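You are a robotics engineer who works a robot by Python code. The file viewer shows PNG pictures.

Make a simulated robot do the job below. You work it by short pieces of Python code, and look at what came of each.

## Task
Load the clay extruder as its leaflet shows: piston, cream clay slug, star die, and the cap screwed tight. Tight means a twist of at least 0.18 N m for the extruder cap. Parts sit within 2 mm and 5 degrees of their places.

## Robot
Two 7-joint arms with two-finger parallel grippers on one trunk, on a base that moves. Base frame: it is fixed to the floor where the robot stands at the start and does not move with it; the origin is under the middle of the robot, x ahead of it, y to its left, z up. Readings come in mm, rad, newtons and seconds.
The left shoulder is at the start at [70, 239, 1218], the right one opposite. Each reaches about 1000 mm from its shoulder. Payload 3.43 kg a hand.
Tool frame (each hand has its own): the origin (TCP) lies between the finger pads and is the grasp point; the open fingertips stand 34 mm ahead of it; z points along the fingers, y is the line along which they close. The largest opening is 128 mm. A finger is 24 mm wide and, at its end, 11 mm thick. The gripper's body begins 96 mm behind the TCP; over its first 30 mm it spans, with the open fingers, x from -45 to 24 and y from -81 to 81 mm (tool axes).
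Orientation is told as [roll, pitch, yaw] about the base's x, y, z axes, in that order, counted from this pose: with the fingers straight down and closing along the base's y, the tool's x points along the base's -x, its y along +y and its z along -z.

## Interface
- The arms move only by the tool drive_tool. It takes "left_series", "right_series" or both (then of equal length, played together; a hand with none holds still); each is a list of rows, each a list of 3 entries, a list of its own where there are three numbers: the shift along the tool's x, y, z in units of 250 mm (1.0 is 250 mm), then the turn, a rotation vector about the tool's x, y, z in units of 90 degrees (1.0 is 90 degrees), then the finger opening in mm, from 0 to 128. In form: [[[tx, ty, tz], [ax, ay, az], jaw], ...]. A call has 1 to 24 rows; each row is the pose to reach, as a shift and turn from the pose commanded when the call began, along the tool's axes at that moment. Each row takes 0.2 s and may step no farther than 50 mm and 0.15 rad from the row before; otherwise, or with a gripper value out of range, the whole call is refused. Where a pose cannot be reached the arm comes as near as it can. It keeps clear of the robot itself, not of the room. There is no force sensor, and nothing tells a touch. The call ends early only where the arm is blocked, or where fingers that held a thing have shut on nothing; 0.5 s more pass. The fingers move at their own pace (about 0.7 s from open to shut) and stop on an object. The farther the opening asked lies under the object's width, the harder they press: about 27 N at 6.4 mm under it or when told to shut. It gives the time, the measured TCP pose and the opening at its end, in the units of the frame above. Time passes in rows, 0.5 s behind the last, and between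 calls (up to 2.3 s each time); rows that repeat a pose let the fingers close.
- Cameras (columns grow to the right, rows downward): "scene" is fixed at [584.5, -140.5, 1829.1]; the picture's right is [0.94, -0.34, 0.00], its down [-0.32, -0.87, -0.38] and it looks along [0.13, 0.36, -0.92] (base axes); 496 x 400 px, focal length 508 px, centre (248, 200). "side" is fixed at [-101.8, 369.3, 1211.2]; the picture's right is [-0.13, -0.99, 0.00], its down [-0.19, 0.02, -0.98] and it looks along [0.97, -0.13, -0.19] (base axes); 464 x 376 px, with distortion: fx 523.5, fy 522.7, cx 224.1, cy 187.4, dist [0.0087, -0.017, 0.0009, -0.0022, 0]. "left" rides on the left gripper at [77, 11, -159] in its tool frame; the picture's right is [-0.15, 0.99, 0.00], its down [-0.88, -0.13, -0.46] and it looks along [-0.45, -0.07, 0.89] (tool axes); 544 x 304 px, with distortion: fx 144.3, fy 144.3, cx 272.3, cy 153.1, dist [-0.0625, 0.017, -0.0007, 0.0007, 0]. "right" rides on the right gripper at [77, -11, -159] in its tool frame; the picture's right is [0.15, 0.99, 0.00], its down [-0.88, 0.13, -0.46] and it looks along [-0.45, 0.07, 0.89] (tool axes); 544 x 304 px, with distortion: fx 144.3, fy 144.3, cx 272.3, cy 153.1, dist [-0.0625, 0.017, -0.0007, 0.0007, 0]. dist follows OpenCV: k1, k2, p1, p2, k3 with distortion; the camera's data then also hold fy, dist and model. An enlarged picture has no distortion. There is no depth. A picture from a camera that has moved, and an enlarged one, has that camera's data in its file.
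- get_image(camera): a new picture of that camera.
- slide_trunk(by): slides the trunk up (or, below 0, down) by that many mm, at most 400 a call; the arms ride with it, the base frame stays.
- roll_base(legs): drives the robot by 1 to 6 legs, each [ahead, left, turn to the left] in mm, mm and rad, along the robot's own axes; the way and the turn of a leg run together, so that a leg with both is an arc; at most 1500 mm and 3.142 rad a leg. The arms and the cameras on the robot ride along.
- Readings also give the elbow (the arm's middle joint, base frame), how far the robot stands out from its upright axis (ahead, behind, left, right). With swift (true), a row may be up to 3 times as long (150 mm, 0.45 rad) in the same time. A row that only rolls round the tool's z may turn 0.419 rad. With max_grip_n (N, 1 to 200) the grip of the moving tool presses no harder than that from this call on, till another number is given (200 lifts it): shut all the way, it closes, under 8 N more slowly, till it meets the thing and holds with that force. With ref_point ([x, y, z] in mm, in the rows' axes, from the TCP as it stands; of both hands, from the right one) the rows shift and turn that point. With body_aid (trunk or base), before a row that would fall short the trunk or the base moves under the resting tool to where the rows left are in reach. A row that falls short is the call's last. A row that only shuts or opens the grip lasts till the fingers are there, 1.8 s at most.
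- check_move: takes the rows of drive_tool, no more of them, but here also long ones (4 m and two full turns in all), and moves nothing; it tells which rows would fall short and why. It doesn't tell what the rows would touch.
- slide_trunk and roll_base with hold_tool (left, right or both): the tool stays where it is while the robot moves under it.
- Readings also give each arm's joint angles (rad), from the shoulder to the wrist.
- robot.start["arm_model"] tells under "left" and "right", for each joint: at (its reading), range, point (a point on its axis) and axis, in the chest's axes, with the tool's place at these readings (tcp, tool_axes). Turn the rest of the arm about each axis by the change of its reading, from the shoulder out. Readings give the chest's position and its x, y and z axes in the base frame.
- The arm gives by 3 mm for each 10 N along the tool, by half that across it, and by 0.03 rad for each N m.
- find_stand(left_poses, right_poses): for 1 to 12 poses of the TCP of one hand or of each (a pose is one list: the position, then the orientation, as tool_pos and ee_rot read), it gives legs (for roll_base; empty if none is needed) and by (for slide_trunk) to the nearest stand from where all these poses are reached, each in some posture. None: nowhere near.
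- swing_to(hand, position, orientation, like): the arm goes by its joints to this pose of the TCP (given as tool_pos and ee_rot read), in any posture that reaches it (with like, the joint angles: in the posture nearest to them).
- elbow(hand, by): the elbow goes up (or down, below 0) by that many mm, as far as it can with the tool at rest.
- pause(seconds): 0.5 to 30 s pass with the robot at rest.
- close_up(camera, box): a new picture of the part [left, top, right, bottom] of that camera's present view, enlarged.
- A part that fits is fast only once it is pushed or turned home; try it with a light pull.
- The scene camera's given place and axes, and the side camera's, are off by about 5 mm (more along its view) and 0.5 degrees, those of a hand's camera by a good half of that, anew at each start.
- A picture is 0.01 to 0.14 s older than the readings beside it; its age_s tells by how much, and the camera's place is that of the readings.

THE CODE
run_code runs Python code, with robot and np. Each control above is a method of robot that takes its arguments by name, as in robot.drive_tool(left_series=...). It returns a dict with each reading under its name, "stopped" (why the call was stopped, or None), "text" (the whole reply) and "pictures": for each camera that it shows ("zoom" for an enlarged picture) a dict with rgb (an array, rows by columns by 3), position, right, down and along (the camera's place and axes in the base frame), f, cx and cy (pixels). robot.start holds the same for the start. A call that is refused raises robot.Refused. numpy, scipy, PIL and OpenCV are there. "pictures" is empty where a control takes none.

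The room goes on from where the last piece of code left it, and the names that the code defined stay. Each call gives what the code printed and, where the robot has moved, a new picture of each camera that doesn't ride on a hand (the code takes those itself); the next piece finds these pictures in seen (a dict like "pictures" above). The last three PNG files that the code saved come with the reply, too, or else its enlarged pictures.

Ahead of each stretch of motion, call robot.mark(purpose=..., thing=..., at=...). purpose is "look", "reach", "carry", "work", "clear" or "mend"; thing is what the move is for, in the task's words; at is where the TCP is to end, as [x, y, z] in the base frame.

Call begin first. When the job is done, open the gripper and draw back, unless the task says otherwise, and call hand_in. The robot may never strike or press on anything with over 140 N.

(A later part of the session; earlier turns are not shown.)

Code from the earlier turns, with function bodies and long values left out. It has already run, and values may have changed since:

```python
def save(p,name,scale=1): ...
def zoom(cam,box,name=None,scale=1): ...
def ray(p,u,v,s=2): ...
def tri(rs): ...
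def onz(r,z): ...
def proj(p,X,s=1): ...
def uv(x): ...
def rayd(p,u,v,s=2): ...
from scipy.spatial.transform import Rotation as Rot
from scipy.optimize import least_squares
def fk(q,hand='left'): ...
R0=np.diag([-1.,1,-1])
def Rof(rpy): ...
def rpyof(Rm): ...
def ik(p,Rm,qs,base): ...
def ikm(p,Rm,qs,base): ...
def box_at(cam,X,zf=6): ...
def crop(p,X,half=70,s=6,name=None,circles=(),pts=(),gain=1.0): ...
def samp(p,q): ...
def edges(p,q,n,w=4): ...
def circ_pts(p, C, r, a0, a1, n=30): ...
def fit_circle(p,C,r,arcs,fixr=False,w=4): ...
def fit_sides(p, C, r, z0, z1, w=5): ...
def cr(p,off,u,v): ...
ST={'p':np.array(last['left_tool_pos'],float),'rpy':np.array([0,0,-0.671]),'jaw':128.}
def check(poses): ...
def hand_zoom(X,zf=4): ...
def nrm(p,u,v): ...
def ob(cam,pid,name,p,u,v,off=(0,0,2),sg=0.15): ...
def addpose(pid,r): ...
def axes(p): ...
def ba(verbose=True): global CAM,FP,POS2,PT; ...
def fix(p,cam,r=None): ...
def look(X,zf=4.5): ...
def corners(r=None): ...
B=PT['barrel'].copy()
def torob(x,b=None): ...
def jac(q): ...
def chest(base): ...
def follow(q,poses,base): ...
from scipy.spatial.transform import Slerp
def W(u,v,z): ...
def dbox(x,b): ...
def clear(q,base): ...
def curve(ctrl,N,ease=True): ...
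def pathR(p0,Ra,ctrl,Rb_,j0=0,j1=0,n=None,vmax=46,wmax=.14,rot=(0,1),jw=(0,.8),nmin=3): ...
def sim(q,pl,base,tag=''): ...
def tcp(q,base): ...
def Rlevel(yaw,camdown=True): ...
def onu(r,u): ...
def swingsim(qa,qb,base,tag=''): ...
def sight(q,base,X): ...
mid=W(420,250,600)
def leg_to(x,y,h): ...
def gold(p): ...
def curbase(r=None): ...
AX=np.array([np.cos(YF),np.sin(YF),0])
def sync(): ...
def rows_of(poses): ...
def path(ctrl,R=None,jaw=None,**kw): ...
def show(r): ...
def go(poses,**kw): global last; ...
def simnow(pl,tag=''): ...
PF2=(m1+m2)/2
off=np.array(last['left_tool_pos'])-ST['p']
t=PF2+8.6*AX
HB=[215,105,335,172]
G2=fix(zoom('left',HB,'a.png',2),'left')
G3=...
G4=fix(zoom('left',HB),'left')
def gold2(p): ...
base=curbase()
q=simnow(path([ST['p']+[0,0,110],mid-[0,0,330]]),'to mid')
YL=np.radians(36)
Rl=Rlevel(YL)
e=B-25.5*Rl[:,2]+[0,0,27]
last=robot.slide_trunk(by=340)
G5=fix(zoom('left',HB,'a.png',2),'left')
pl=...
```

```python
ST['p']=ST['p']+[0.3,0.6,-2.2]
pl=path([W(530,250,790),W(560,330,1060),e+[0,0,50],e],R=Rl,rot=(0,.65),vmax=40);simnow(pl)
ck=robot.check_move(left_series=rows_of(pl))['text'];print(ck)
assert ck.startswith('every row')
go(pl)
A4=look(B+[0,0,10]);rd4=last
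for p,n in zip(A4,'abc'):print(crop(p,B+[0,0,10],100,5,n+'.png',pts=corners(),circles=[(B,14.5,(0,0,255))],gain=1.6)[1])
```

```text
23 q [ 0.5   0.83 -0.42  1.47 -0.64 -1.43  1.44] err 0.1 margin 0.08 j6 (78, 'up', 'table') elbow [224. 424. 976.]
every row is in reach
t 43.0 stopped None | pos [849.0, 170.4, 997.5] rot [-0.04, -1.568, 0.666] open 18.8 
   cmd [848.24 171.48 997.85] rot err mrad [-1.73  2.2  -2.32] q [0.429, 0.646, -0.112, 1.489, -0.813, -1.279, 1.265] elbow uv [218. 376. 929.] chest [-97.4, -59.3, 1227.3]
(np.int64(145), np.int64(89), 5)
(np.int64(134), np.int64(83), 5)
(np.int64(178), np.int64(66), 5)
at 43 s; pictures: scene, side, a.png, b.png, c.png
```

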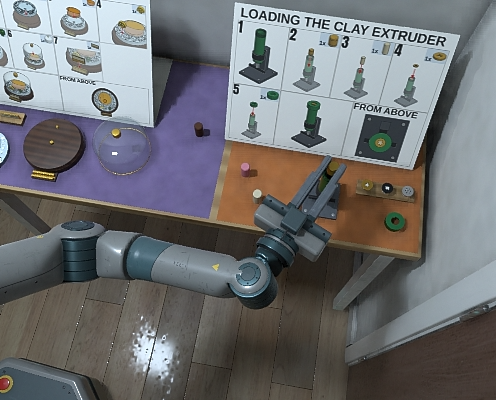

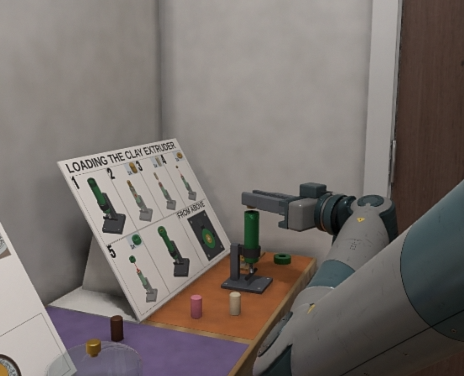

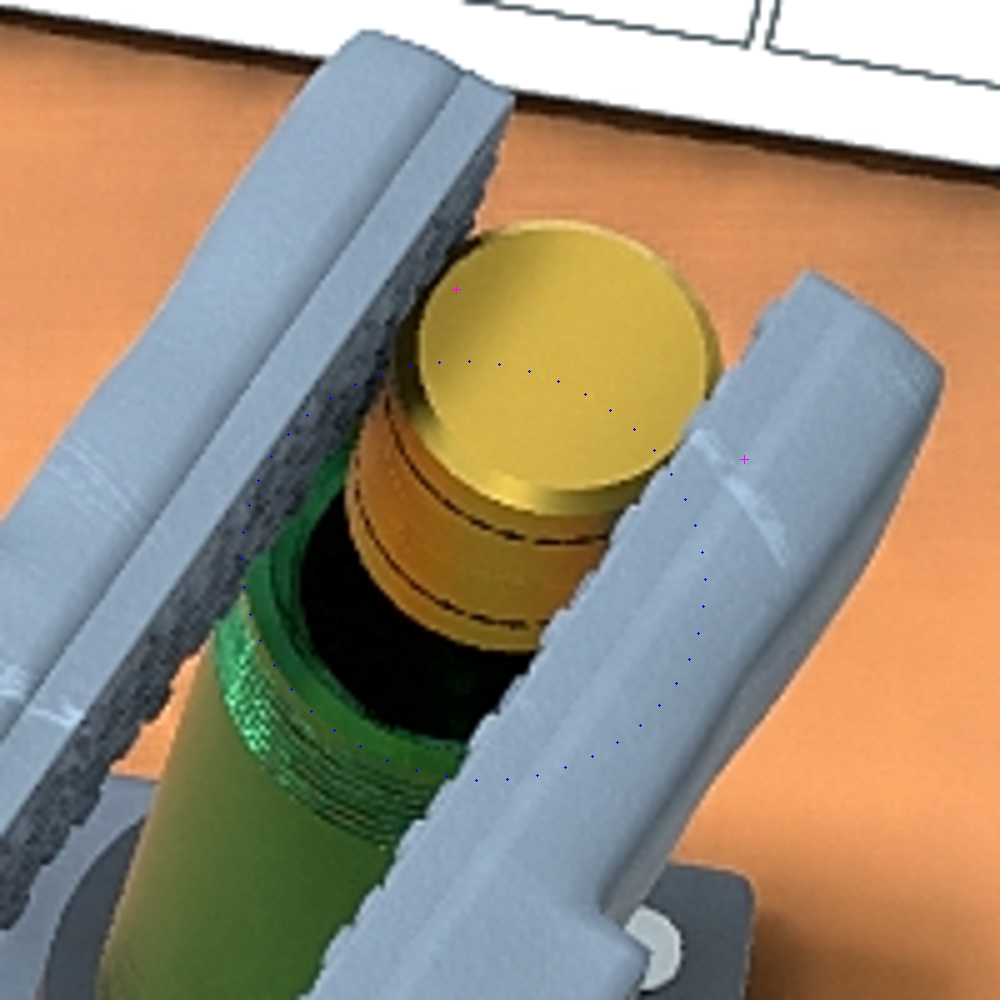

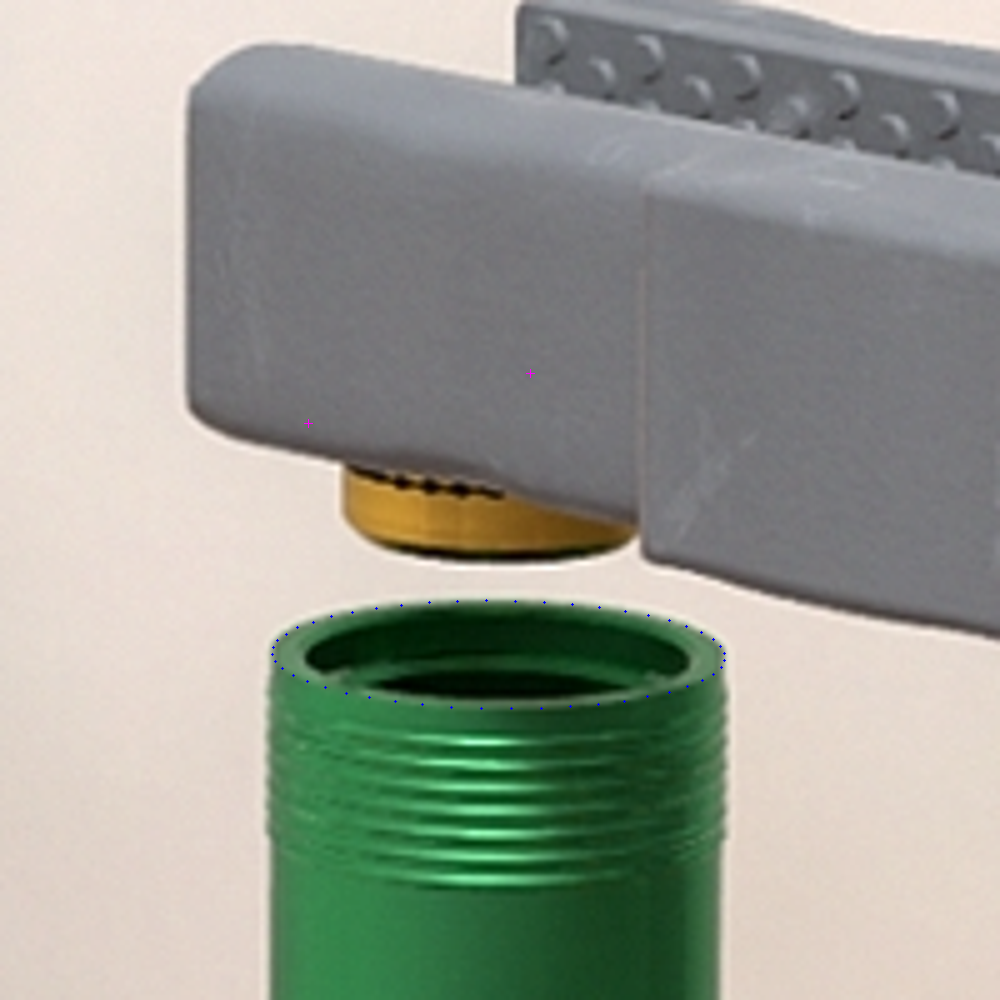

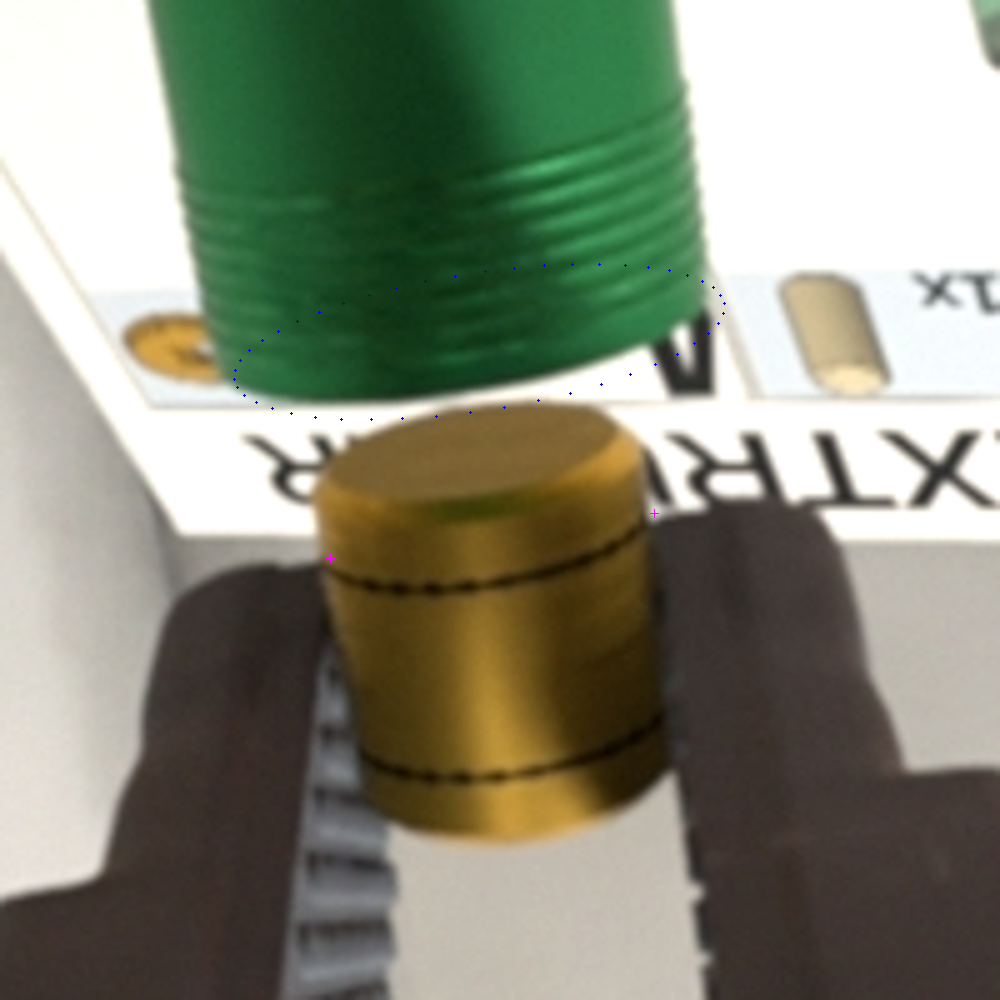

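```python
def fit_body(C,feats,tilt=False,w0=3,verbose=True):
    # feats: (picture,'arc',h,r,a0,a1) or (picture,'side',r,h0,h1,sign); C: reference point on the axis
    x=np.r_[C,0,0].astype(float)
    def model(x):
        Rt=Rot.from_rotvec([x[3]/100,x[4]/100,0]).as_matrix();Q=[];N=[]
        for ft in feats:
            p=ft[0];f=np.array(C)-p['position'];f[2]=0;f/=np.linalg.norm(f);g=np.array([f[1],-f[0],0])
            if ft[1]=='arc':
                _,_,h,r,a0,a1=ft;t=np.radians(np.linspace(a0,a1,max(6,int(abs(a1-a0)/5))))
                X=r*(np.cos(t)[:,None]*f+np.sin(t)[:,None]*g)+[0,0,h];X2=r*(np.cos(t+.01)[:,None]*f+np.sin(t+.01)[:,None]*g)+[0,0,h]
            else:
                _,_,r,h0,h1,sg=ft;X=sg*r*g+np.linspace(h0,h1,14)[:,None]*[0,0,1];X2=X+[0,0,.1]
            q=proj(p,x[:3]+X@Rt.T);tg=proj(p,x[:3]+X2@Rt.T)-q;tg/=np.linalg.norm(tg,axis=1)[:,None];Q.append(q);N.append(np.c_[tg[:,1],-tg[:,0]])
        return Q,N
    for it in range(4):
        Q,N=model(x);E=[edges(ft[0],q,n,w0 if it==0 else 1.6)[0] for ft,q,n in zip(feats,Q,N)]
        def res(x):
            Q,_=model(x);return np.r_[np.concatenate([((q-e)*n).sum(1) for q,e,n in zip(Q,E,N)]),x[3:]*(0.02 if tilt else 100)]
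        o=least_squares(res,x,loss='soft_l1',f_scale=.3);x=o.x
    if verbose:
        Q,_=model(x);print('   res px',[(round(float(((q-e)*n).sum(1).mean()),2),round(float(((q-e)*n).sum(1).std()),2)) for q,e,n in zip(Q,E,N)])
    return x
c0=tri([cr(A4[0],(145,89,5),563,352),(lambda r:(r[0]+[0,0,20.8],r[1]))(cr(A4[1],(134,83,5),498,514))]);print(c0)
ft=lambda A:[(A[0],'arc',0,8.8,-170,-30),(A[0],'arc',0,8.8,30,140),(A[0],'arc',-1.2,10,-50,60),(A[0],'arc',-20.8,10,150,240),(A[1],'side',10,-18.6,-20.4,-1),(A[1],'arc',-20.8,10,115,135),(A[1],'arc',-20.8,10,225,262),(A[1],'arc',-22,8.8,150,215)]
x=fit_body(c0[0],ft(A4));print(x,x[:3]-B)
for p,n in zip(A4[:2],'ab'):crop(p,B+[0,0,14],70,7,n+'.png',circles=[(x[:3],8.8),(x[:3]-[0,0,4.7],10,(0,255,0)),(x[:3]-[0,0,17.3],10,(0,255,0)),(x[:3]-[0,0,20.8],10),(B,14.5,(0,0,255))],gain=1.6)
# relative place in the hand camera
xb=fit_body(B+1.2*Rl[:,0]-0.8*Rl[:,1],[(A4[2],'side',14.47,-16,-24,1),(A4[2],'side',14.47,-16,-24,-1),(A4[2],'arc',0,14.47,200,250),(A4[2],'arc',0,14.47,140,165)],w0=4)
xp=fit_body(x[:3]+xb[:3]-B,[(A4[2],'arc',-22,8.8,-70,-25),(A4[2],'arc',-22,8.8,25,70),(A4[2],'side',10,-18.8,-20.5,1),(A4[2],'side',10,-18.8,-20.5,-1),(A4[2],'arc',-1.2,10,140,220)],w0=4)
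print('hand cam, tool axes',Rl.T@(xp[:3]-xb[:3]),'fixed cams',Rl.T@(x[:3]-B))
```

```text
(array([ 869.83,  186.53, 1000.72]), [np.float64(0.1384484843814115), np.float64(0.13844848438123086)])
   res px [(0.04, 0.26), (-0.07, 0.32), (-0.02, 0.18), (-0.21, 0.16), (-0.23, 0.04), (-0.51, 0.6), (-0.3, 0.46), (0.3, 0.05)]
[ 869.71  186.35 1000.61    0.      0.  ] [ 0.84 -0.12 29.76]
   res px [(0.02, 0.19), (0.0, 0.05), (-0.01, 0.27), (0.08, 0.14)]
   res px [(-0.38, 0.22), (0.06, 0.27), (0.21, 0.18), (-0.48, 0.32), (-0.25, 0.35)]
hand cam, tool axes [-28.97   0.06  -2.12] fixed cams [-29.76  -0.59   0.61]
at 43 s; pictures: a.png, b.png
```

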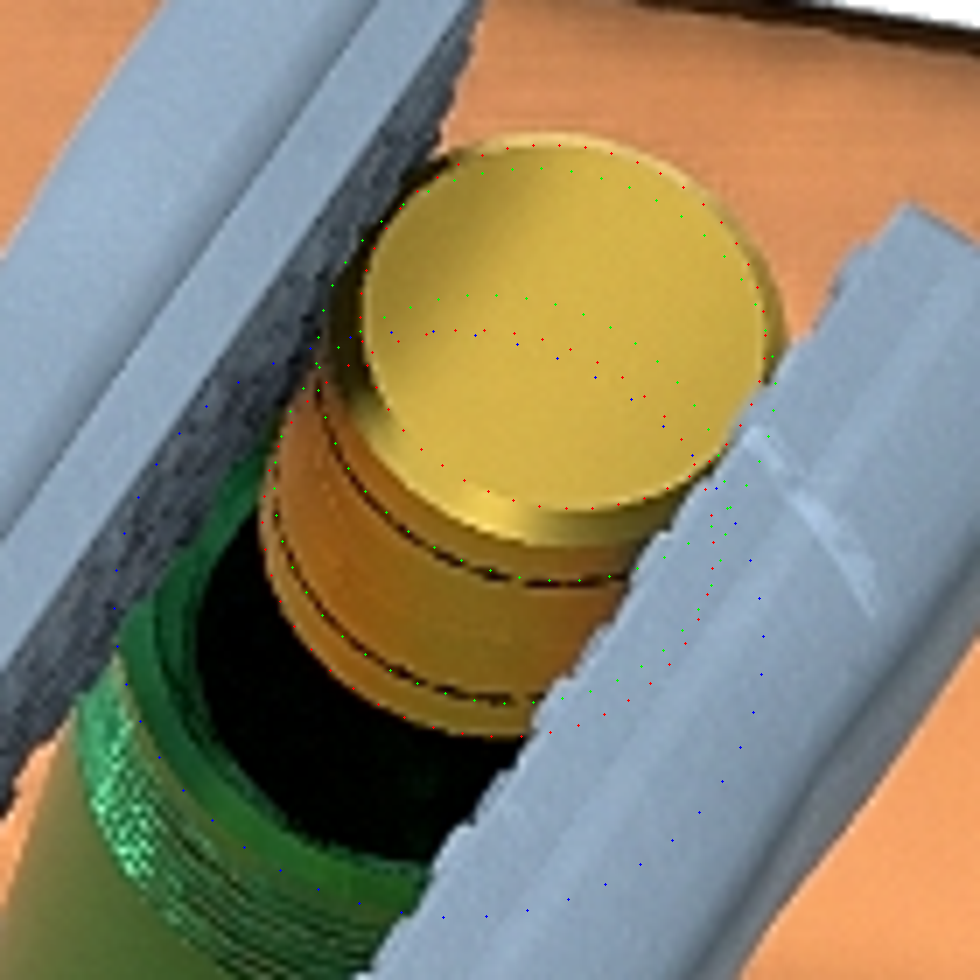

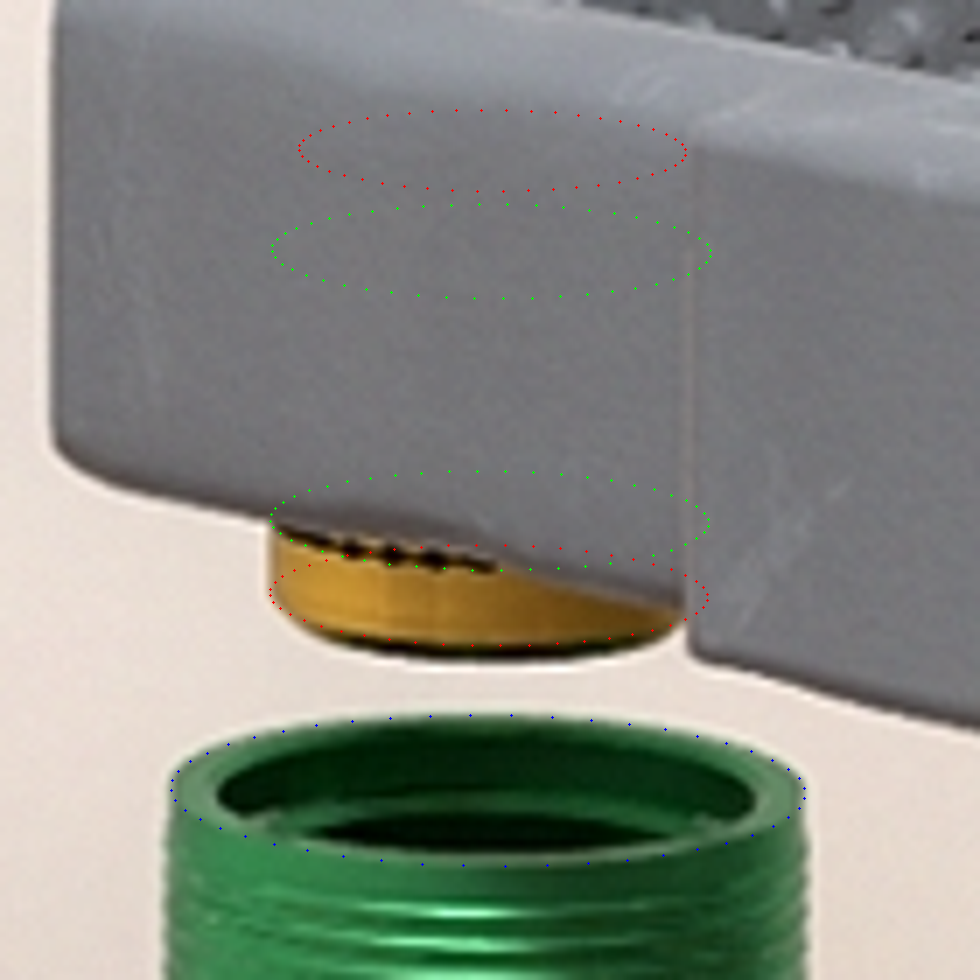

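```python
d=np.array([-0.8,0.12,0]);p0=ST['p'].copy()
robot.mark(purpose='carry',thing='piston',at=[float(x) for x in (p0+d-[0,0,14.3]).round(1)])
go([(p0+d-[0,0,k],ST['R'],0) for k in (2,5,8,11,13.3,14.3)])
A5=look(B+[0,0,10]);rd5=last
x=fit_body(B+[0,0,15.5],[(A5[0],'arc',0,8.8,-150,-30),(A5[0],'arc',0,8.8,30,140)]);print(x[:3]-B)
for p,n in zip(A5,'abc'):print(crop(p,B+[0,0,8],85,5,n+'.png',pts=corners(),circles=[(B,14.5,(0,0,255)),(B+[0,0,15.46],8.8)],gain=1.6)[1])
```

```text
t 45.1 stopped None | pos [847.4, 171.0, 984.1] rot [-0.971, -1.567, 1.596] open 18.8 
   cmd [847.44 171.6  983.55] rot err mrad [-3.79 -0.1  -3.32] q [0.414, 0.637, -0.112, 1.473, -0.833, -1.267, 1.295] elbow uv [217. 370. 923.] chest [-97.2, -59.3, 1227.3]
   res px [(0.06, 0.37), (0.05, 0.55)]
[ -9.   -10.88  42.73]
(np.int64(159), np.int64(107), 5)
(np.int64(149), np.int64(105), 5)
(np.int64(190), np.int64(72), 5)
at 45 s; pictures: scene, side, a.png, b.png, c.png
```

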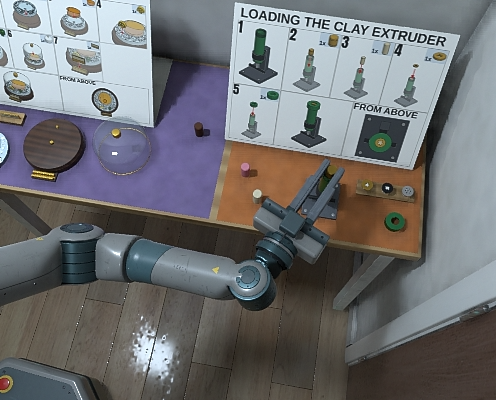

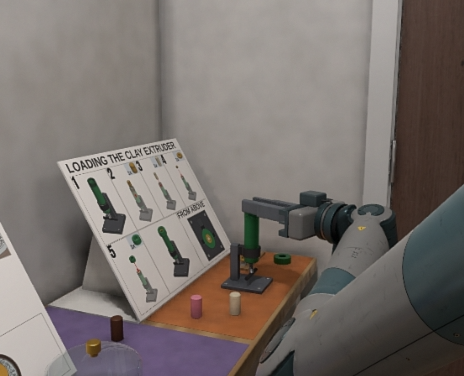

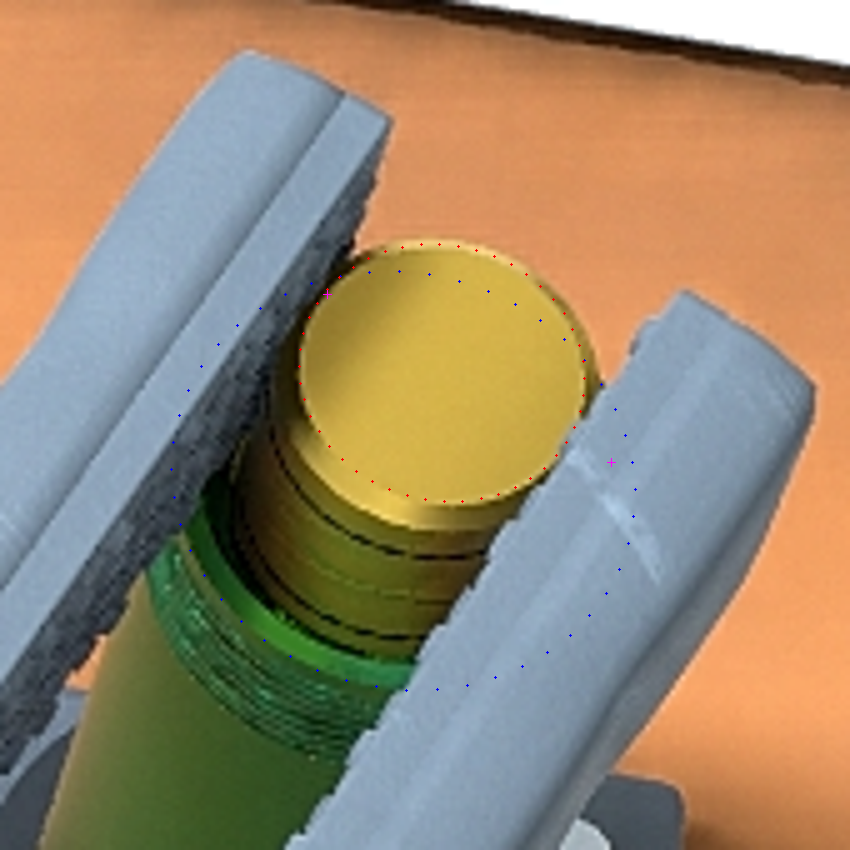

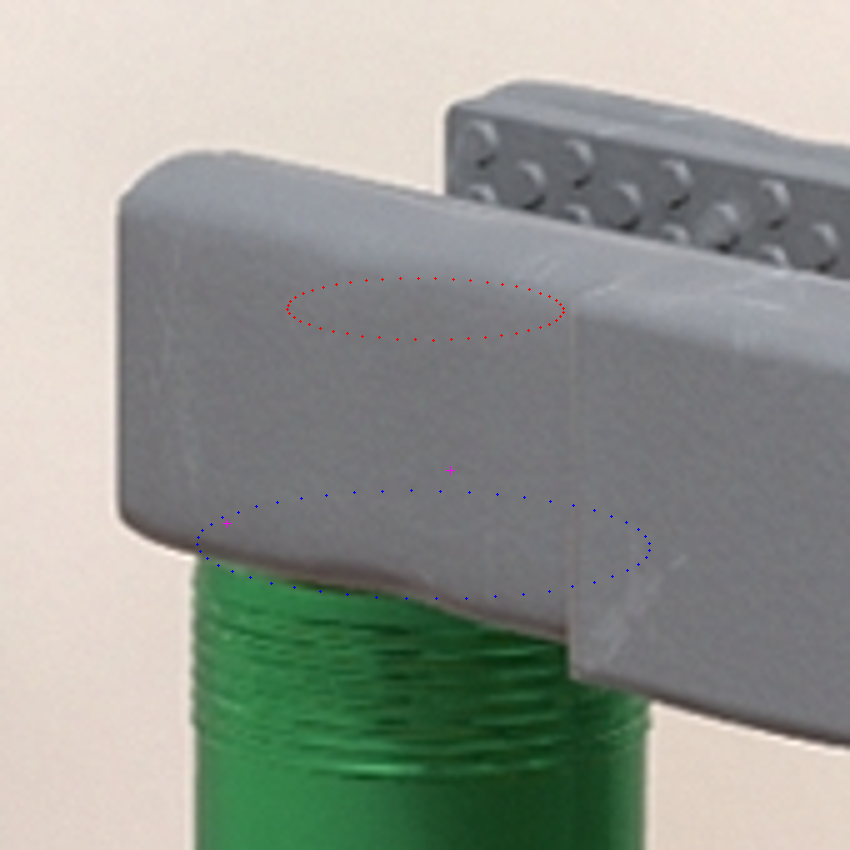

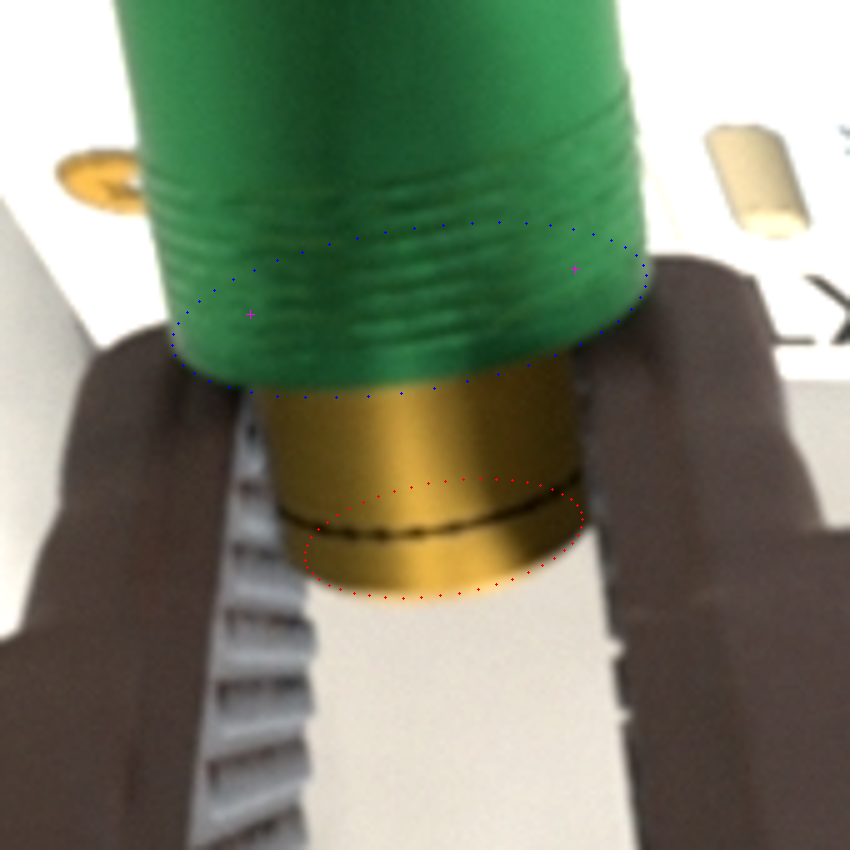

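```python
robot.mark(purpose='clear',thing='piston',at=[float(x) for x in ST['p'].round(1)])
go([(ST['p'],ST['R'],28)])
A6=look(B+[0,0,10])
for p,n in zip(A6,'abc'):print(crop(p,B+[0,0,8],85,5,n+'.png',gain=1.8)[1])
```

```text
t 45.9 stopped None | pos [845.5, 171.2, 985.5] rot [-0.644, -1.568, 1.269] open 27.5 
   cmd [847.44 171.6  983.55] rot err mrad [-2.67  0.83 -3.32] q [0.414, 0.637, -0.112, 1.475, -0.831, -1.269, 1.293] elbow uv [215. 372. 923.] chest [-97.5, -59.4, 1227.3]
(np.int64(159), np.int64(107), 5)
(np.int64(149), np.int64(105), 5)
(np.int64(188), np.int64(72), 5)
at 46 s; pictures: scene, side, a.png, b.png, c.png
```

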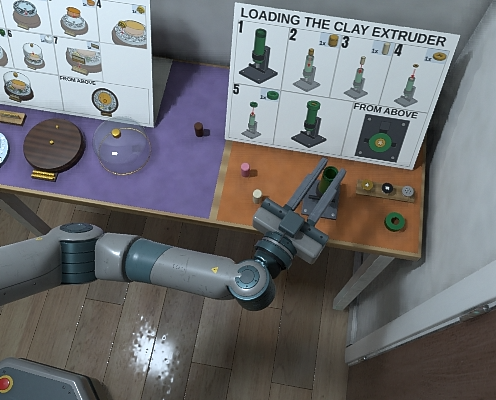

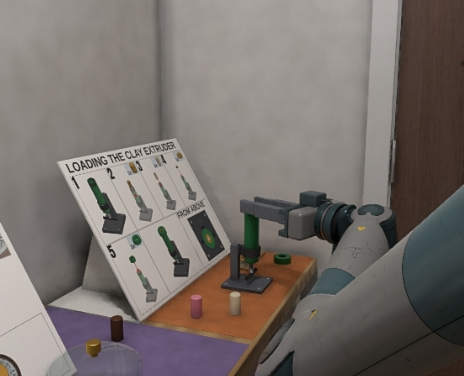

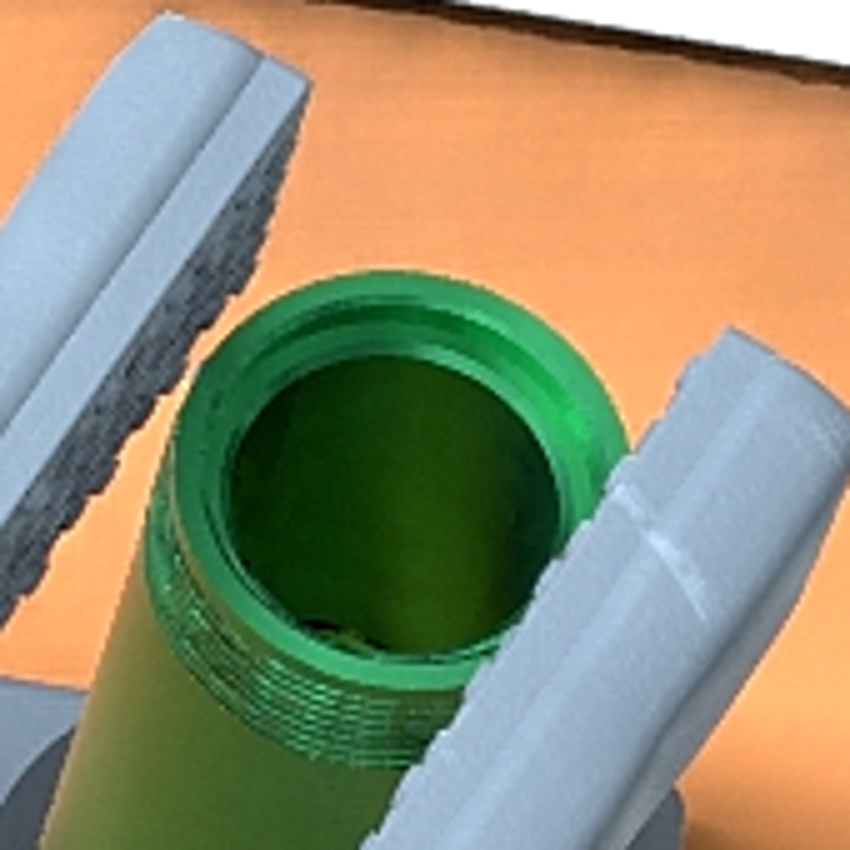

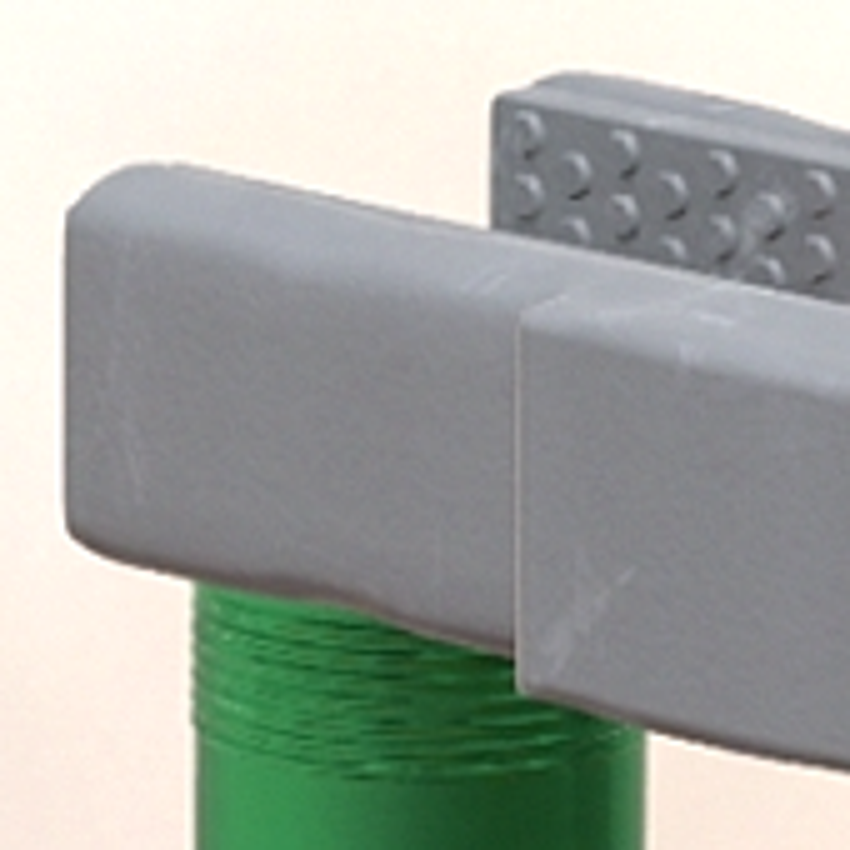

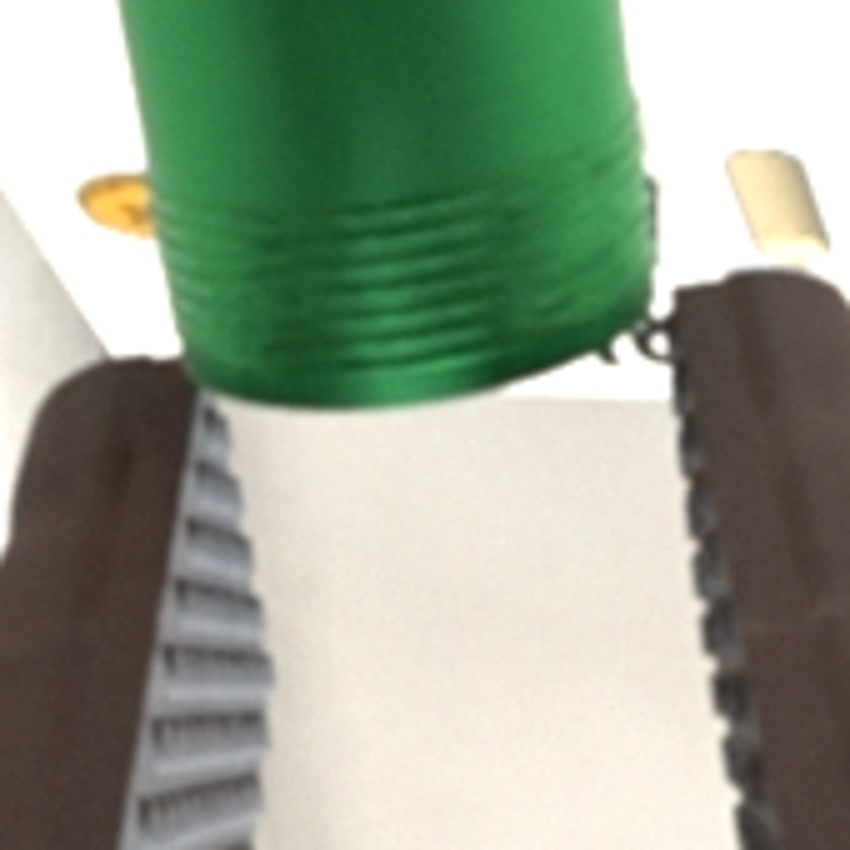

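```python
o,d=cr(A6[0],(159,107,5),345,625);ts=np.linspace(930,1030,2001);X=o+ts[:,None]*d;rr=np.linalg.norm((X-B)[:,:2],axis=1);i=np.nonzero(rr<10.25)[0].max();print('piston edge depth',B[2]-X[i,2])
base=curbase();SL=PT['slug'].copy();DI=PT['die'].copy();CP=PT['cap'].copy()
pl=path([ST['p']+[0,0,35],ST['p']+[-45,5,55]]);q=simnow(pl,'clear')
bC=[211.5,-16,-0.674,base[3]]
for seed in ([0.5,1.5,-0.6,1.5,1.6,-1.4,1],[0.3,1.9,-0.4,1.5,2,-1.3,0.6],[-0.4,2.1,0.2,1.5,2,-1.3,0.6]):
    hv=np.array([SL[0],SL[1],1010]);qs=ikm(hv,R0,np.array(seed,float),base)[0];swingsim(q,qs,base,'swing')
    qq=qs;cl=[]
    for t in np.linspace(0,1,15):
        bb=list(np.array(base)*(1-t)+np.array(bC)*t);qq=follow(qq,[(hv,R0,0)],bb)[0];cl.append(clear(qq,bb))
    print('   roll',qq,min(cl))
    a=np.array([SL[0],SL[1],872]);q2=sim(qq,pathR(hv,R0,[a],R0),bC,'slug')
    b=B+[0,0,50];q2=sim(q2,pathR(a,R0,[a+[0,0,200],b+[0,0,40],b],R0),bC,'barrel');print('      ',sight(q2,bC,B))
    a=DI+[0,0,32];q2=sim(q2,pathR(b,R0,[a+[0,0,180],a],R0),bC,'die');print('      ',sight(q2,bC,DI))
    q2=sim(q2,pathR(a,R0,[a+[0,0,180],b],R0),bC,'barrel')
    a=CP+[0,0,22];q2=sim(q2,pathR(b,R0,[a+[0,0,180],a],Rof([0,0,-.52])),bC,'cap');print('      ',sight(q2,bC,CP))
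```

```text
piston edge depth 42.756025126313375
   clear 3 q [ 0.35  0.68 -0.06  1.72 -0.76 -1.4   1.13] err 0.0 margin 0.61 j6 (81, 'up', 'table') elbow [199. 388. 921.]
   swing q [ 1.23  1.31 -1.03  1.22  1.42 -1.74  0.47] dev 70 sink 26 (81, 'up', 'table') elbow [ 197.  528. 1193.] in chest [200. 645. -28.]
   roll [ 1.1   2.01 -1.2   2.41  1.66 -1.4   1.1 ] (103, 'up', 'back')
   slug 5 q [ 1.    1.88 -1.57  2.35  1.29 -1.08  1.22] err 0.0 margin 0.10 j4 (67, 'body', 'leafA') elbow [ 284.  741. 1275.]
   barrel 9 q [ 1.1   1.68 -1.05  2.06  1.64 -1.6   1.07] err 0.1 margin 0.13 j4 (73, 'body', 'leafB') elbow [ 358.  740. 1246.]
       [(27, 'body'), (99, 'up')]
   die 7 q [ 0.94  1.46 -1.17  1.65  1.49 -1.35  0.86] err 0.1 margin 0.35 j6 (6, 'body', 'leafB') elbow [ 434.  722. 1188.]
       [(27, 'wr'), (105, 'wr')]
   barrel 7 q [ 1.1   1.68 -1.05  2.06  1.64 -1.6   1.07] err 0.1 margin 0.36 j6 (6, 'body', 'leafB') elbow [ 358.  740. 1246.]
   cap 9 q [ 0.97  1.25 -1.13  1.56  1.39 -1.44  0.43] err 0.1 margin 0.31 j6 (13, 'fore', 'side') elbow [ 504.  685. 1142.]
       [(7, 'body'), (95, 'wr')]
   swing q [-0.71  2.1   0.09  1.22  2.24 -1.14  0.31] dev 150 sink 124 (-4, 'body', 'leafB') elbow [ 226.  487. 1368.] in chest [232. 607. 146.]
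   roll [ 0.16  2.36 -0.86  2.41  1.85 -0.65  0.94] (128, 'body', 'leafB')
   slug 5 q [-0.05  2.04 -0.87  2.35  1.24 -0.6   1.42] err 0.0 margin 0.10 j4 (67, 'body', 'leafA') elbow [ 390.  700. 1391.]
   barrel 9 q [-0.09  2.23 -0.46  2.06  2.04 -0.84  0.85] err 0.1 margin 0.13 j4 (73, 'body', 'leafB') elbow [ 405.  650. 1470.]
       [(27, 'body'), (126, 'wr')]
   die 7 q [-0.73  2.05 -0.06  1.66  2.01 -0.75  0.74] err 0.1 margin 0.35 j2 (6, 'body', 'leafB') elbow [ 514.  666. 1348.]
       [(27, 'wr'), (105, 'wr')]
   barrel 7 q [-0.08  2.22 -0.46  2.06  2.03 -0.86  0.86] err 0.1 margin 0.35 j2 (6, 'body', 'leafB') elbow [ 403.  653. 1466.]
   cap 9 q [-1.02  2.18  0.22  1.56  2.04 -0.75  0.32] err 0.1 margin 0.13 j1 (13, 'fore', 'side') elbow [ 581.  623. 1328.]
       [(7, 'body'), (95, 'wr')]
   swing q [-0.74  2.02  0.25  1.22  2.09 -1.22  0.38] dev 151 sink 114 (-1, 'body', 'leafB') elbow [ 213.  502. 1344.] in chest [218. 621. 123.]
   roll [ 0.4   2.23 -0.89  2.41  1.76 -0.88  1.02] (128, 'body', 'leafB')
   slug 5 q [ 0.27  1.94 -1.05  2.35  1.28 -0.79  1.33] err 0.1 margin 0.10 j4 (67, 'body', 'leafA') elbow [ 345.  722. 1352.]
   barrel 9 q [ 0.11  2.   -0.42  2.06  1.85 -1.13  0.98] err 0.1 margin 0.13 j4 (73, 'body', 'leafB') elbow [ 372.  703. 1393.]
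       [(27, 'body'), (126, 'wr')]
   die 7 q [-0.75  1.9   0.13  1.66  1.81 -0.93  0.83] err 0.1 margin 0.40 j1 (6, 'body', 'leafB') elbow [ 482.  696. 1305.]
       [(27, 'wr'), (105, 'wr')]
   barrel 7 q [ 0.14  1.97 -0.42  2.06  1.83 -1.17  1.  ] err 0.1 margin 0.45 j4 (6, 'body', 'leafB') elbow [ 369.  708. 1381.]
   cap 9 q [-1.07  2.09  0.38  1.56  1.91 -0.86  0.38] err 0.1 margin 0.09 j1 (13, 'fore', 'side') elbow [ 566.  643. 1305.]
       [(7, 'body'), (95, 'wr')]
at 46 s; pictures: none, as the robot has not moved
```

```python
b=W(160,75,0);bC=[b[0],b[1],-0.64,base[3]]
hv=np.array([SL[0],SL[1],1010]);qs=ikm(hv,R0,np.array([0.5,1.5,-0.6,1.5,1.6,-1.4,1]),base)[0]
pl=path([ST['p']+[0,0,35],ST['p']+[-45,5,55]],jaw=42,jw=(.2,1),n=4);q=simnow(pl)
dm=1e9
for t in np.linspace(0,1,30):
    p,Rt=tcp(q+(qs-q)*t,base)
    for k in ([0,30,34],[0,-30,34],[24,81,-96],[24,-81,-96],[-45,81,-96],[-45,-81,-96],[100,11,-150]):
        X=p+Rt@k;dm=min(dm,np.hypot(max(0,np.linalg.norm((X-B)[:2])-15),max(0,X[2]-B[2])))
print('barrel clearance',dm);assert dm>40
robot.mark(purpose='clear',thing='piston',at=[float(x) for x in pl[-1][0].round()])
go(pl)
robot.mark(purpose='reach',thing='cream clay slug',at=[float(x) for x in hv.round()])
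last=robot.swing_to(hand='left',position=[float(x) for x in hv],orientation=[0,0,0],like=[float(x) for x in qs]);ST['p']=hv.copy();ST['R']=R0.copy();show(last)
assert last['stopped'] is None and np.abs(np.array(last['left_joint angles'])-qs).max()<0.3
qq=np.array(last['left_joint angles']);b0=curbase()
for t in np.linspace(0,1,6):
    bb=list(np.array(b0)*(1-t)+np.array(bC)*t);qq=follow(qq,[(hv,R0,0)],bb)[0];print(qq,clear(qq,bb))
```

```text
4 q [ 0.35  0.68 -0.06  1.72 -0.76 -1.4   1.13] err 0.0 margin 0.61 j6 (81, 'up', 'table') elbow [199. 388. 921.]
barrel clearance 0.0
Traceback (most recent call last):
  File "code39", line 10, in <module>
    print('barrel clearance',dm);assert dm>40
                                        ^^^^^
AssertionError
at 46 s; pictures: none, as the robot has not moved
```

```python
print(np.array([uv(tcp(q+(qs-q)*t,base)[0]) for t in np.linspace(0,1,8)]).round())
hv=np.array([SL[0],SL[1],1010])
pl=path([ST['p']+[0,0,70],[790,200,1080],hv],R=R0,jaw=42,rot=(.12,1),jw=(.15,.8));q=simnow(pl)
print(np.array([uv(p[0]+p[1]@[0,0,34]) for p in pl]).round())
for name,q1 in (('asis',q),('up',ikm(hv,R0,np.array([1.2,1.3,-1,1.2,1.4,-1.7,.5]),base)[0])):
    qq=q1;print(name)
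    for t in np.linspace(0,1,6):
        bb=list(np.array(base)*(1-t)+np.array(bC)*t);qq=follow(qq,[(hv,R0,0)],bb)[0];c,Rb=chest(bb);print(qq,clear(qq,bb),uv(c+Rb@fk(qq)[2][3]).round())
    a=np.array([SL[0],SL[1],872]);q2=sim(qq,pathR(hv,R0,[a],R0),bC,'slug');print('      ',sight(q2,bC,SL))
    b=B+[0,0,50];q2=sim(q2,pathR(a,R0,[a+[0,0,200],b+[0,0,40],b],R0),bC,'barrel');print('      ',sight(q2,bC,B))
```

```text
[[ 609.  551. 1039.]
 [ 654.  545. 1021.]
 [ 676.  543. 1005.]
 [ 675.  549.  992.]
 [ 655.  558.  983.]
 [ 619.  569.  983.]
 [ 575.  575.  991.]
 [ 527.  576. 1008.]]
    17 q [ 0.83  1.12 -0.26  1.22  1.03 -2.01  0.37] err 10.1 margin 0.00 j6 (87, 'cam', 'table') elbow [ 224.  501. 1117.]
[[ 664.  600.  987.]
 [ 664.  600.  996.]
 [ 662.  600. 1007.]
 [ 658.  599. 1015.]
 [ 653.  597. 1022.]
 [ 645.  596. 1027.]
 [ 634.  594. 1030.]
 [ 621.  592. 1030.]
 [ 608.  589. 1027.]
 [ 595.  587. 1023.]
 [ 581.  585. 1016.]
 [ 568.  583. 1008.]
 [ 556.  581.  999.]
 [ 544.  579.  990.]
 [ 535.  577.  982.]
 [ 529.  576.  978.]
 [ 527.  576.  976.]]
asis
[ 0.83  1.13 -0.27  1.22  1.04 -2.01  0.37] (128, 'body', 'leafB') [ 223.  502. 1118.]
[ 0.55  1.23 -0.1   1.49  1.21 -2.    0.56] (128, 'body', 'leafB') [ 216.  559. 1115.]
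[ 0.19  1.29  0.18  1.72  1.34 -1.98  0.72] (116, 'up', 'leafB') [ 216.  607. 1119.]
[-0.12  1.27  0.5   1.93  1.4  -2.01  0.85] (80, 'up', 'leafB') [ 227.  644. 1107.]
[-0.38  1.23  0.74  2.12  1.47 -2.01  0.97] (54, 'up', 'leafB') [ 240.  680. 1102.]
[-0.57  1.19  0.93  2.3   1.54 -2.01  1.1 ] (21, 'up', 'leafC') [ 256.  714. 1100.]
   slug 5 q [-0.65  1.07  0.64  2.25  1.22 -1.76  0.98] err 0.1 margin 0.01 j6 (8, 'up', 'leafB') elbow [ 216.  696. 1057.]
       [(-4, 'body'), (83, 'up')]
   barrel 9 q [-0.58  1.59  0.66  1.93  1.62 -1.64  1.01] err 0.1 margin 0.07 j6 (9, 'up', 'leafB') elbow [ 351.  723. 1233.]
       [(27, 'body'), (88, 'up')]
up
[ 1.29  1.32 -1.12  1.22  1.44 -1.72  0.47] (128, 'body', 'leafB') [ 196.  528. 1200.]
[ 1.23  1.46 -1.13  1.49  1.53 -1.68  0.63] (128, 'body', 'leafB') [ 191.  581. 1211.]
[ 1.2   1.58 -1.14  1.72  1.58 -1.63  0.76] (128, 'body', 'leafB') [ 194.  624. 1226.]
[ 1.19  1.69 -1.17  1.93  1.62 -1.58  0.87] (128, 'body', 'leafB') [ 201.  663. 1242.]
[ 1.18  1.78 -1.19  2.12  1.64 -1.53  0.98] (128, 'body', 'leafB') [ 212.  697. 1257.]
[ 1.18  1.87 -1.21  2.3   1.65 -1.49  1.08] (107, 'up', 'back') [ 227.  728. 1270.]
   slug 5 q [ 1.05  1.78 -1.52  2.25  1.35 -1.15  1.16] err 0.0 margin 0.21 j4 (67, 'body', 'leafA') elbow [ 264.  731. 1253.]
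       [(-4, 'body'), (84, 'wr')]
   barrel 9 q [ 1.21  1.56 -1.12  1.93  1.6  -1.67  1.01] err 0.1 margin 0.24 j4 (73, 'body', 'leafB') elbow [ 351.  723. 1224.]
       [(27, 'body'), (85, 'up')]
at 46 s; pictures: none, as the robot has not moved
```

```python
Rh=Slerp([0,1],Rot.from_matrix([ST['R'],R0]))(0.45).as_matrix()
pl=path([ST['p']+[0,0,60],[775,200,1070]],R=Rh,jaw=42,rot=(.15,1),jw=(.15,.9));q=simnow(pl)
swingsim(q,qs,base,'swing');dm=1e9
for t in np.linspace(0,1,30):
    p,Rt=tcp(q+(qs-q)*t,base)
    for k in ([0,30,34],[0,-30,34],[24,81,-96],[24,-81,-96],[-45,81,-96],[-45,-81,-96],[100,11,-150]):
        X=p+Rt@k;dm=min(dm,np.hypot(max(0,np.linalg.norm((X-B)[:2])-15),max(0,X[2]-B[2])))
print('barrel clearance',dm);assert dm>40
robot.mark(purpose='clear',thing='piston',at=[float(x) for x in pl[-1][0].round()])
go(pl)
assert last['stopped'] is None and np.abs(np.array(last['left_joint angles'])-q).max()<0.2
robot.mark(purpose='reach',thing='cream clay slug',at=[float(x) for x in hv.round()])
last=robot.swing_to(hand='left',position=[float(x) for x in hv],orientation=[0,0,0],like=[float(x) for x in qs]);ST['p']=hv.copy();ST['R']=R0.copy();show(last)
assert last['stopped'] is None and np.abs(np.array(last['left_joint angles'])-qs).max()<0.3
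qq=np.array(last['left_joint angles']);b0=curbase()
for t in np.linspace(0,1,6):
    bb=list(np.array(b0)*(1-t)+np.array(bC)*t);qq=follow(qq,[(hv,R0,0)],bb)[0];print(qq,clear(qq,bb))
```

```text
9 q [ 0.52  0.82  0.16  1.84  0.09 -1.85  0.55] err 0.0 margin 0.16 j6 (89, 'cam', 'table') elbow [229. 434. 989.]
   swing q [ 1.23  1.31 -1.03  1.22  1.42 -1.74  0.47] dev 72 sink 0 (96, 'up', 'dome') elbow [ 197.  528. 1193.] in chest [200. 645. -28.]
barrel clearance 58.53119944617533
t 48.0 stopped None | pos [774.7, 200.1, 1071.2] rot [0.198, -0.853, 0.194] open 42.8 
   cmd [ 775.  200. 1070.] rot err mrad [-0.87  2.75 -4.84] q [0.517, 0.815, 0.171, 1.852, 0.091, -1.852, 0.543] elbow uv [225. 434. 990.] chest [-97.6, -59.0, 1227.3]
t 50.9 stopped None | pos [743.4, 238.3, 1011.4] rot [0.004, 0.003, 0.002] open 42.8 
   cmd [ 743.91  238.44 1010.  ] rot err mrad [4.   3.   1.99] q [1.196, 1.312, -0.983, 1.234, 1.403, -1.751, 0.478] elbow uv [ 193.  529. 1195.] chest [-96.5, -58.9, 1227.5]
[ 1.2   1.31 -0.98  1.23  1.4  -1.75  0.47] (128, 'body', 'leafB')
[ 1.11  1.45 -0.99  1.5   1.51 -1.7   0.63] (128, 'body', 'leafB')
[ 1.06  1.58 -1.01  1.73  1.58 -1.63  0.76] (128, 'body', 'leafB')
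[ 1.04  1.7  -1.05  1.93  1.63 -1.55  0.87] (128, 'body', 'leafB')
[ 1.04  1.8  -1.08  2.12  1.66 -1.49  0.98] (128, 'body', 'leafB')
[ 1.04  1.89 -1.11  2.3   1.66 -1.44  1.08] (109, 'up', 'back')
at 51 s; pictures: scene, side
```

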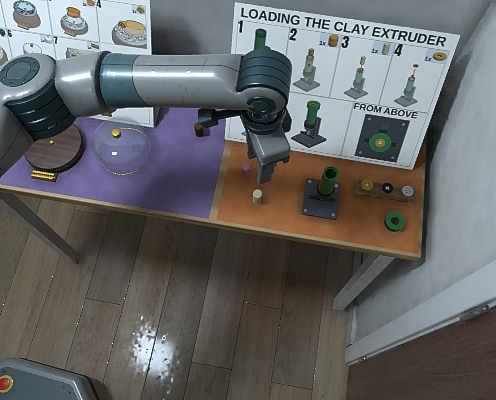

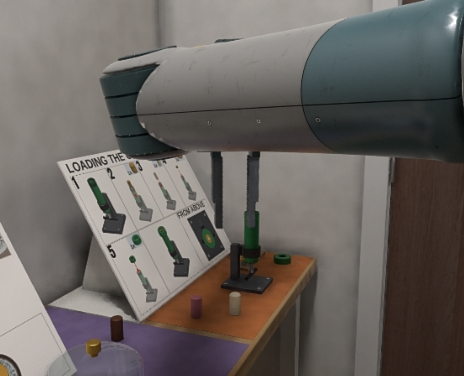

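```python
lg=leg_to(*bC[:3]);print(lg)
hs=np.array([SL[0],SL[1],SL[2]+34+12])
robot.mark(purpose='reach',thing='cream clay slug',at=[float(x) for x in hs.round()])
last=robot.roll_base(legs=[lg],hold_tool='left');show(last);print(last['robot x, y, heading'])
assert last['stopped'] is None
sync();pl=path([hs],R=R0,vmax=36);q=simnow(pl)
assert clear(q,curbase())[0]>30
go(pl)
A7=look(SL);rd7=last
for p,n in zip(A7,'abc'):print(crop(p,SL+[0,0,3],120,4,n+'.png',pts=corners(),circles=[(SL,8.1)],gain=1.6)[1])
```

```text
[203.0004938509564, 201.36785061985452, -0.04500000000000004]
t 57.4 stopped None | pos [748.2, 235.7, 1010.8] rot [-0.002, -0.004, -0.006] open 42.8 
   cmd [ 743.91  238.44 1010.  ] rot err mrad [-2.01 -3.99 -6.  ] q [1.019, 1.899, -1.094, 2.323, 1.656, -1.414, 1.103] elbow uv [ 233.  731. 1297.] chest [186.9, -13.7, 1225.8]
[181.0, -13.4, -0.649]
    5 q [ 0.92  1.83 -1.34  2.3   1.41 -1.17  1.17] err 0.1 margin 0.19 j4 (74, 'body', 'leafB') elbow [ 264.  736. 1277.]
t 59.0 stopped None | pos [743.0, 239.3, 903.9] rot [-0.001, 0.003, 0.006] open 42.8 
   cmd [743.91 238.44 903.84] rot err mrad [-1.01  3.    6.  ] q [0.888, 1.836, -1.323, 2.297, 1.415, -1.148, 1.169] elbow uv [ 263.  736. 1285.] chest [186.9, -13.6, 1225.8]
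(np.int64(126), np.int64(66), 4)
(np.int64(115), np.int64(55), 4)
(np.int64(155), np.int64(48), 4)
at 59 s; pictures: scene, side, a.png, b.png, c.png
```

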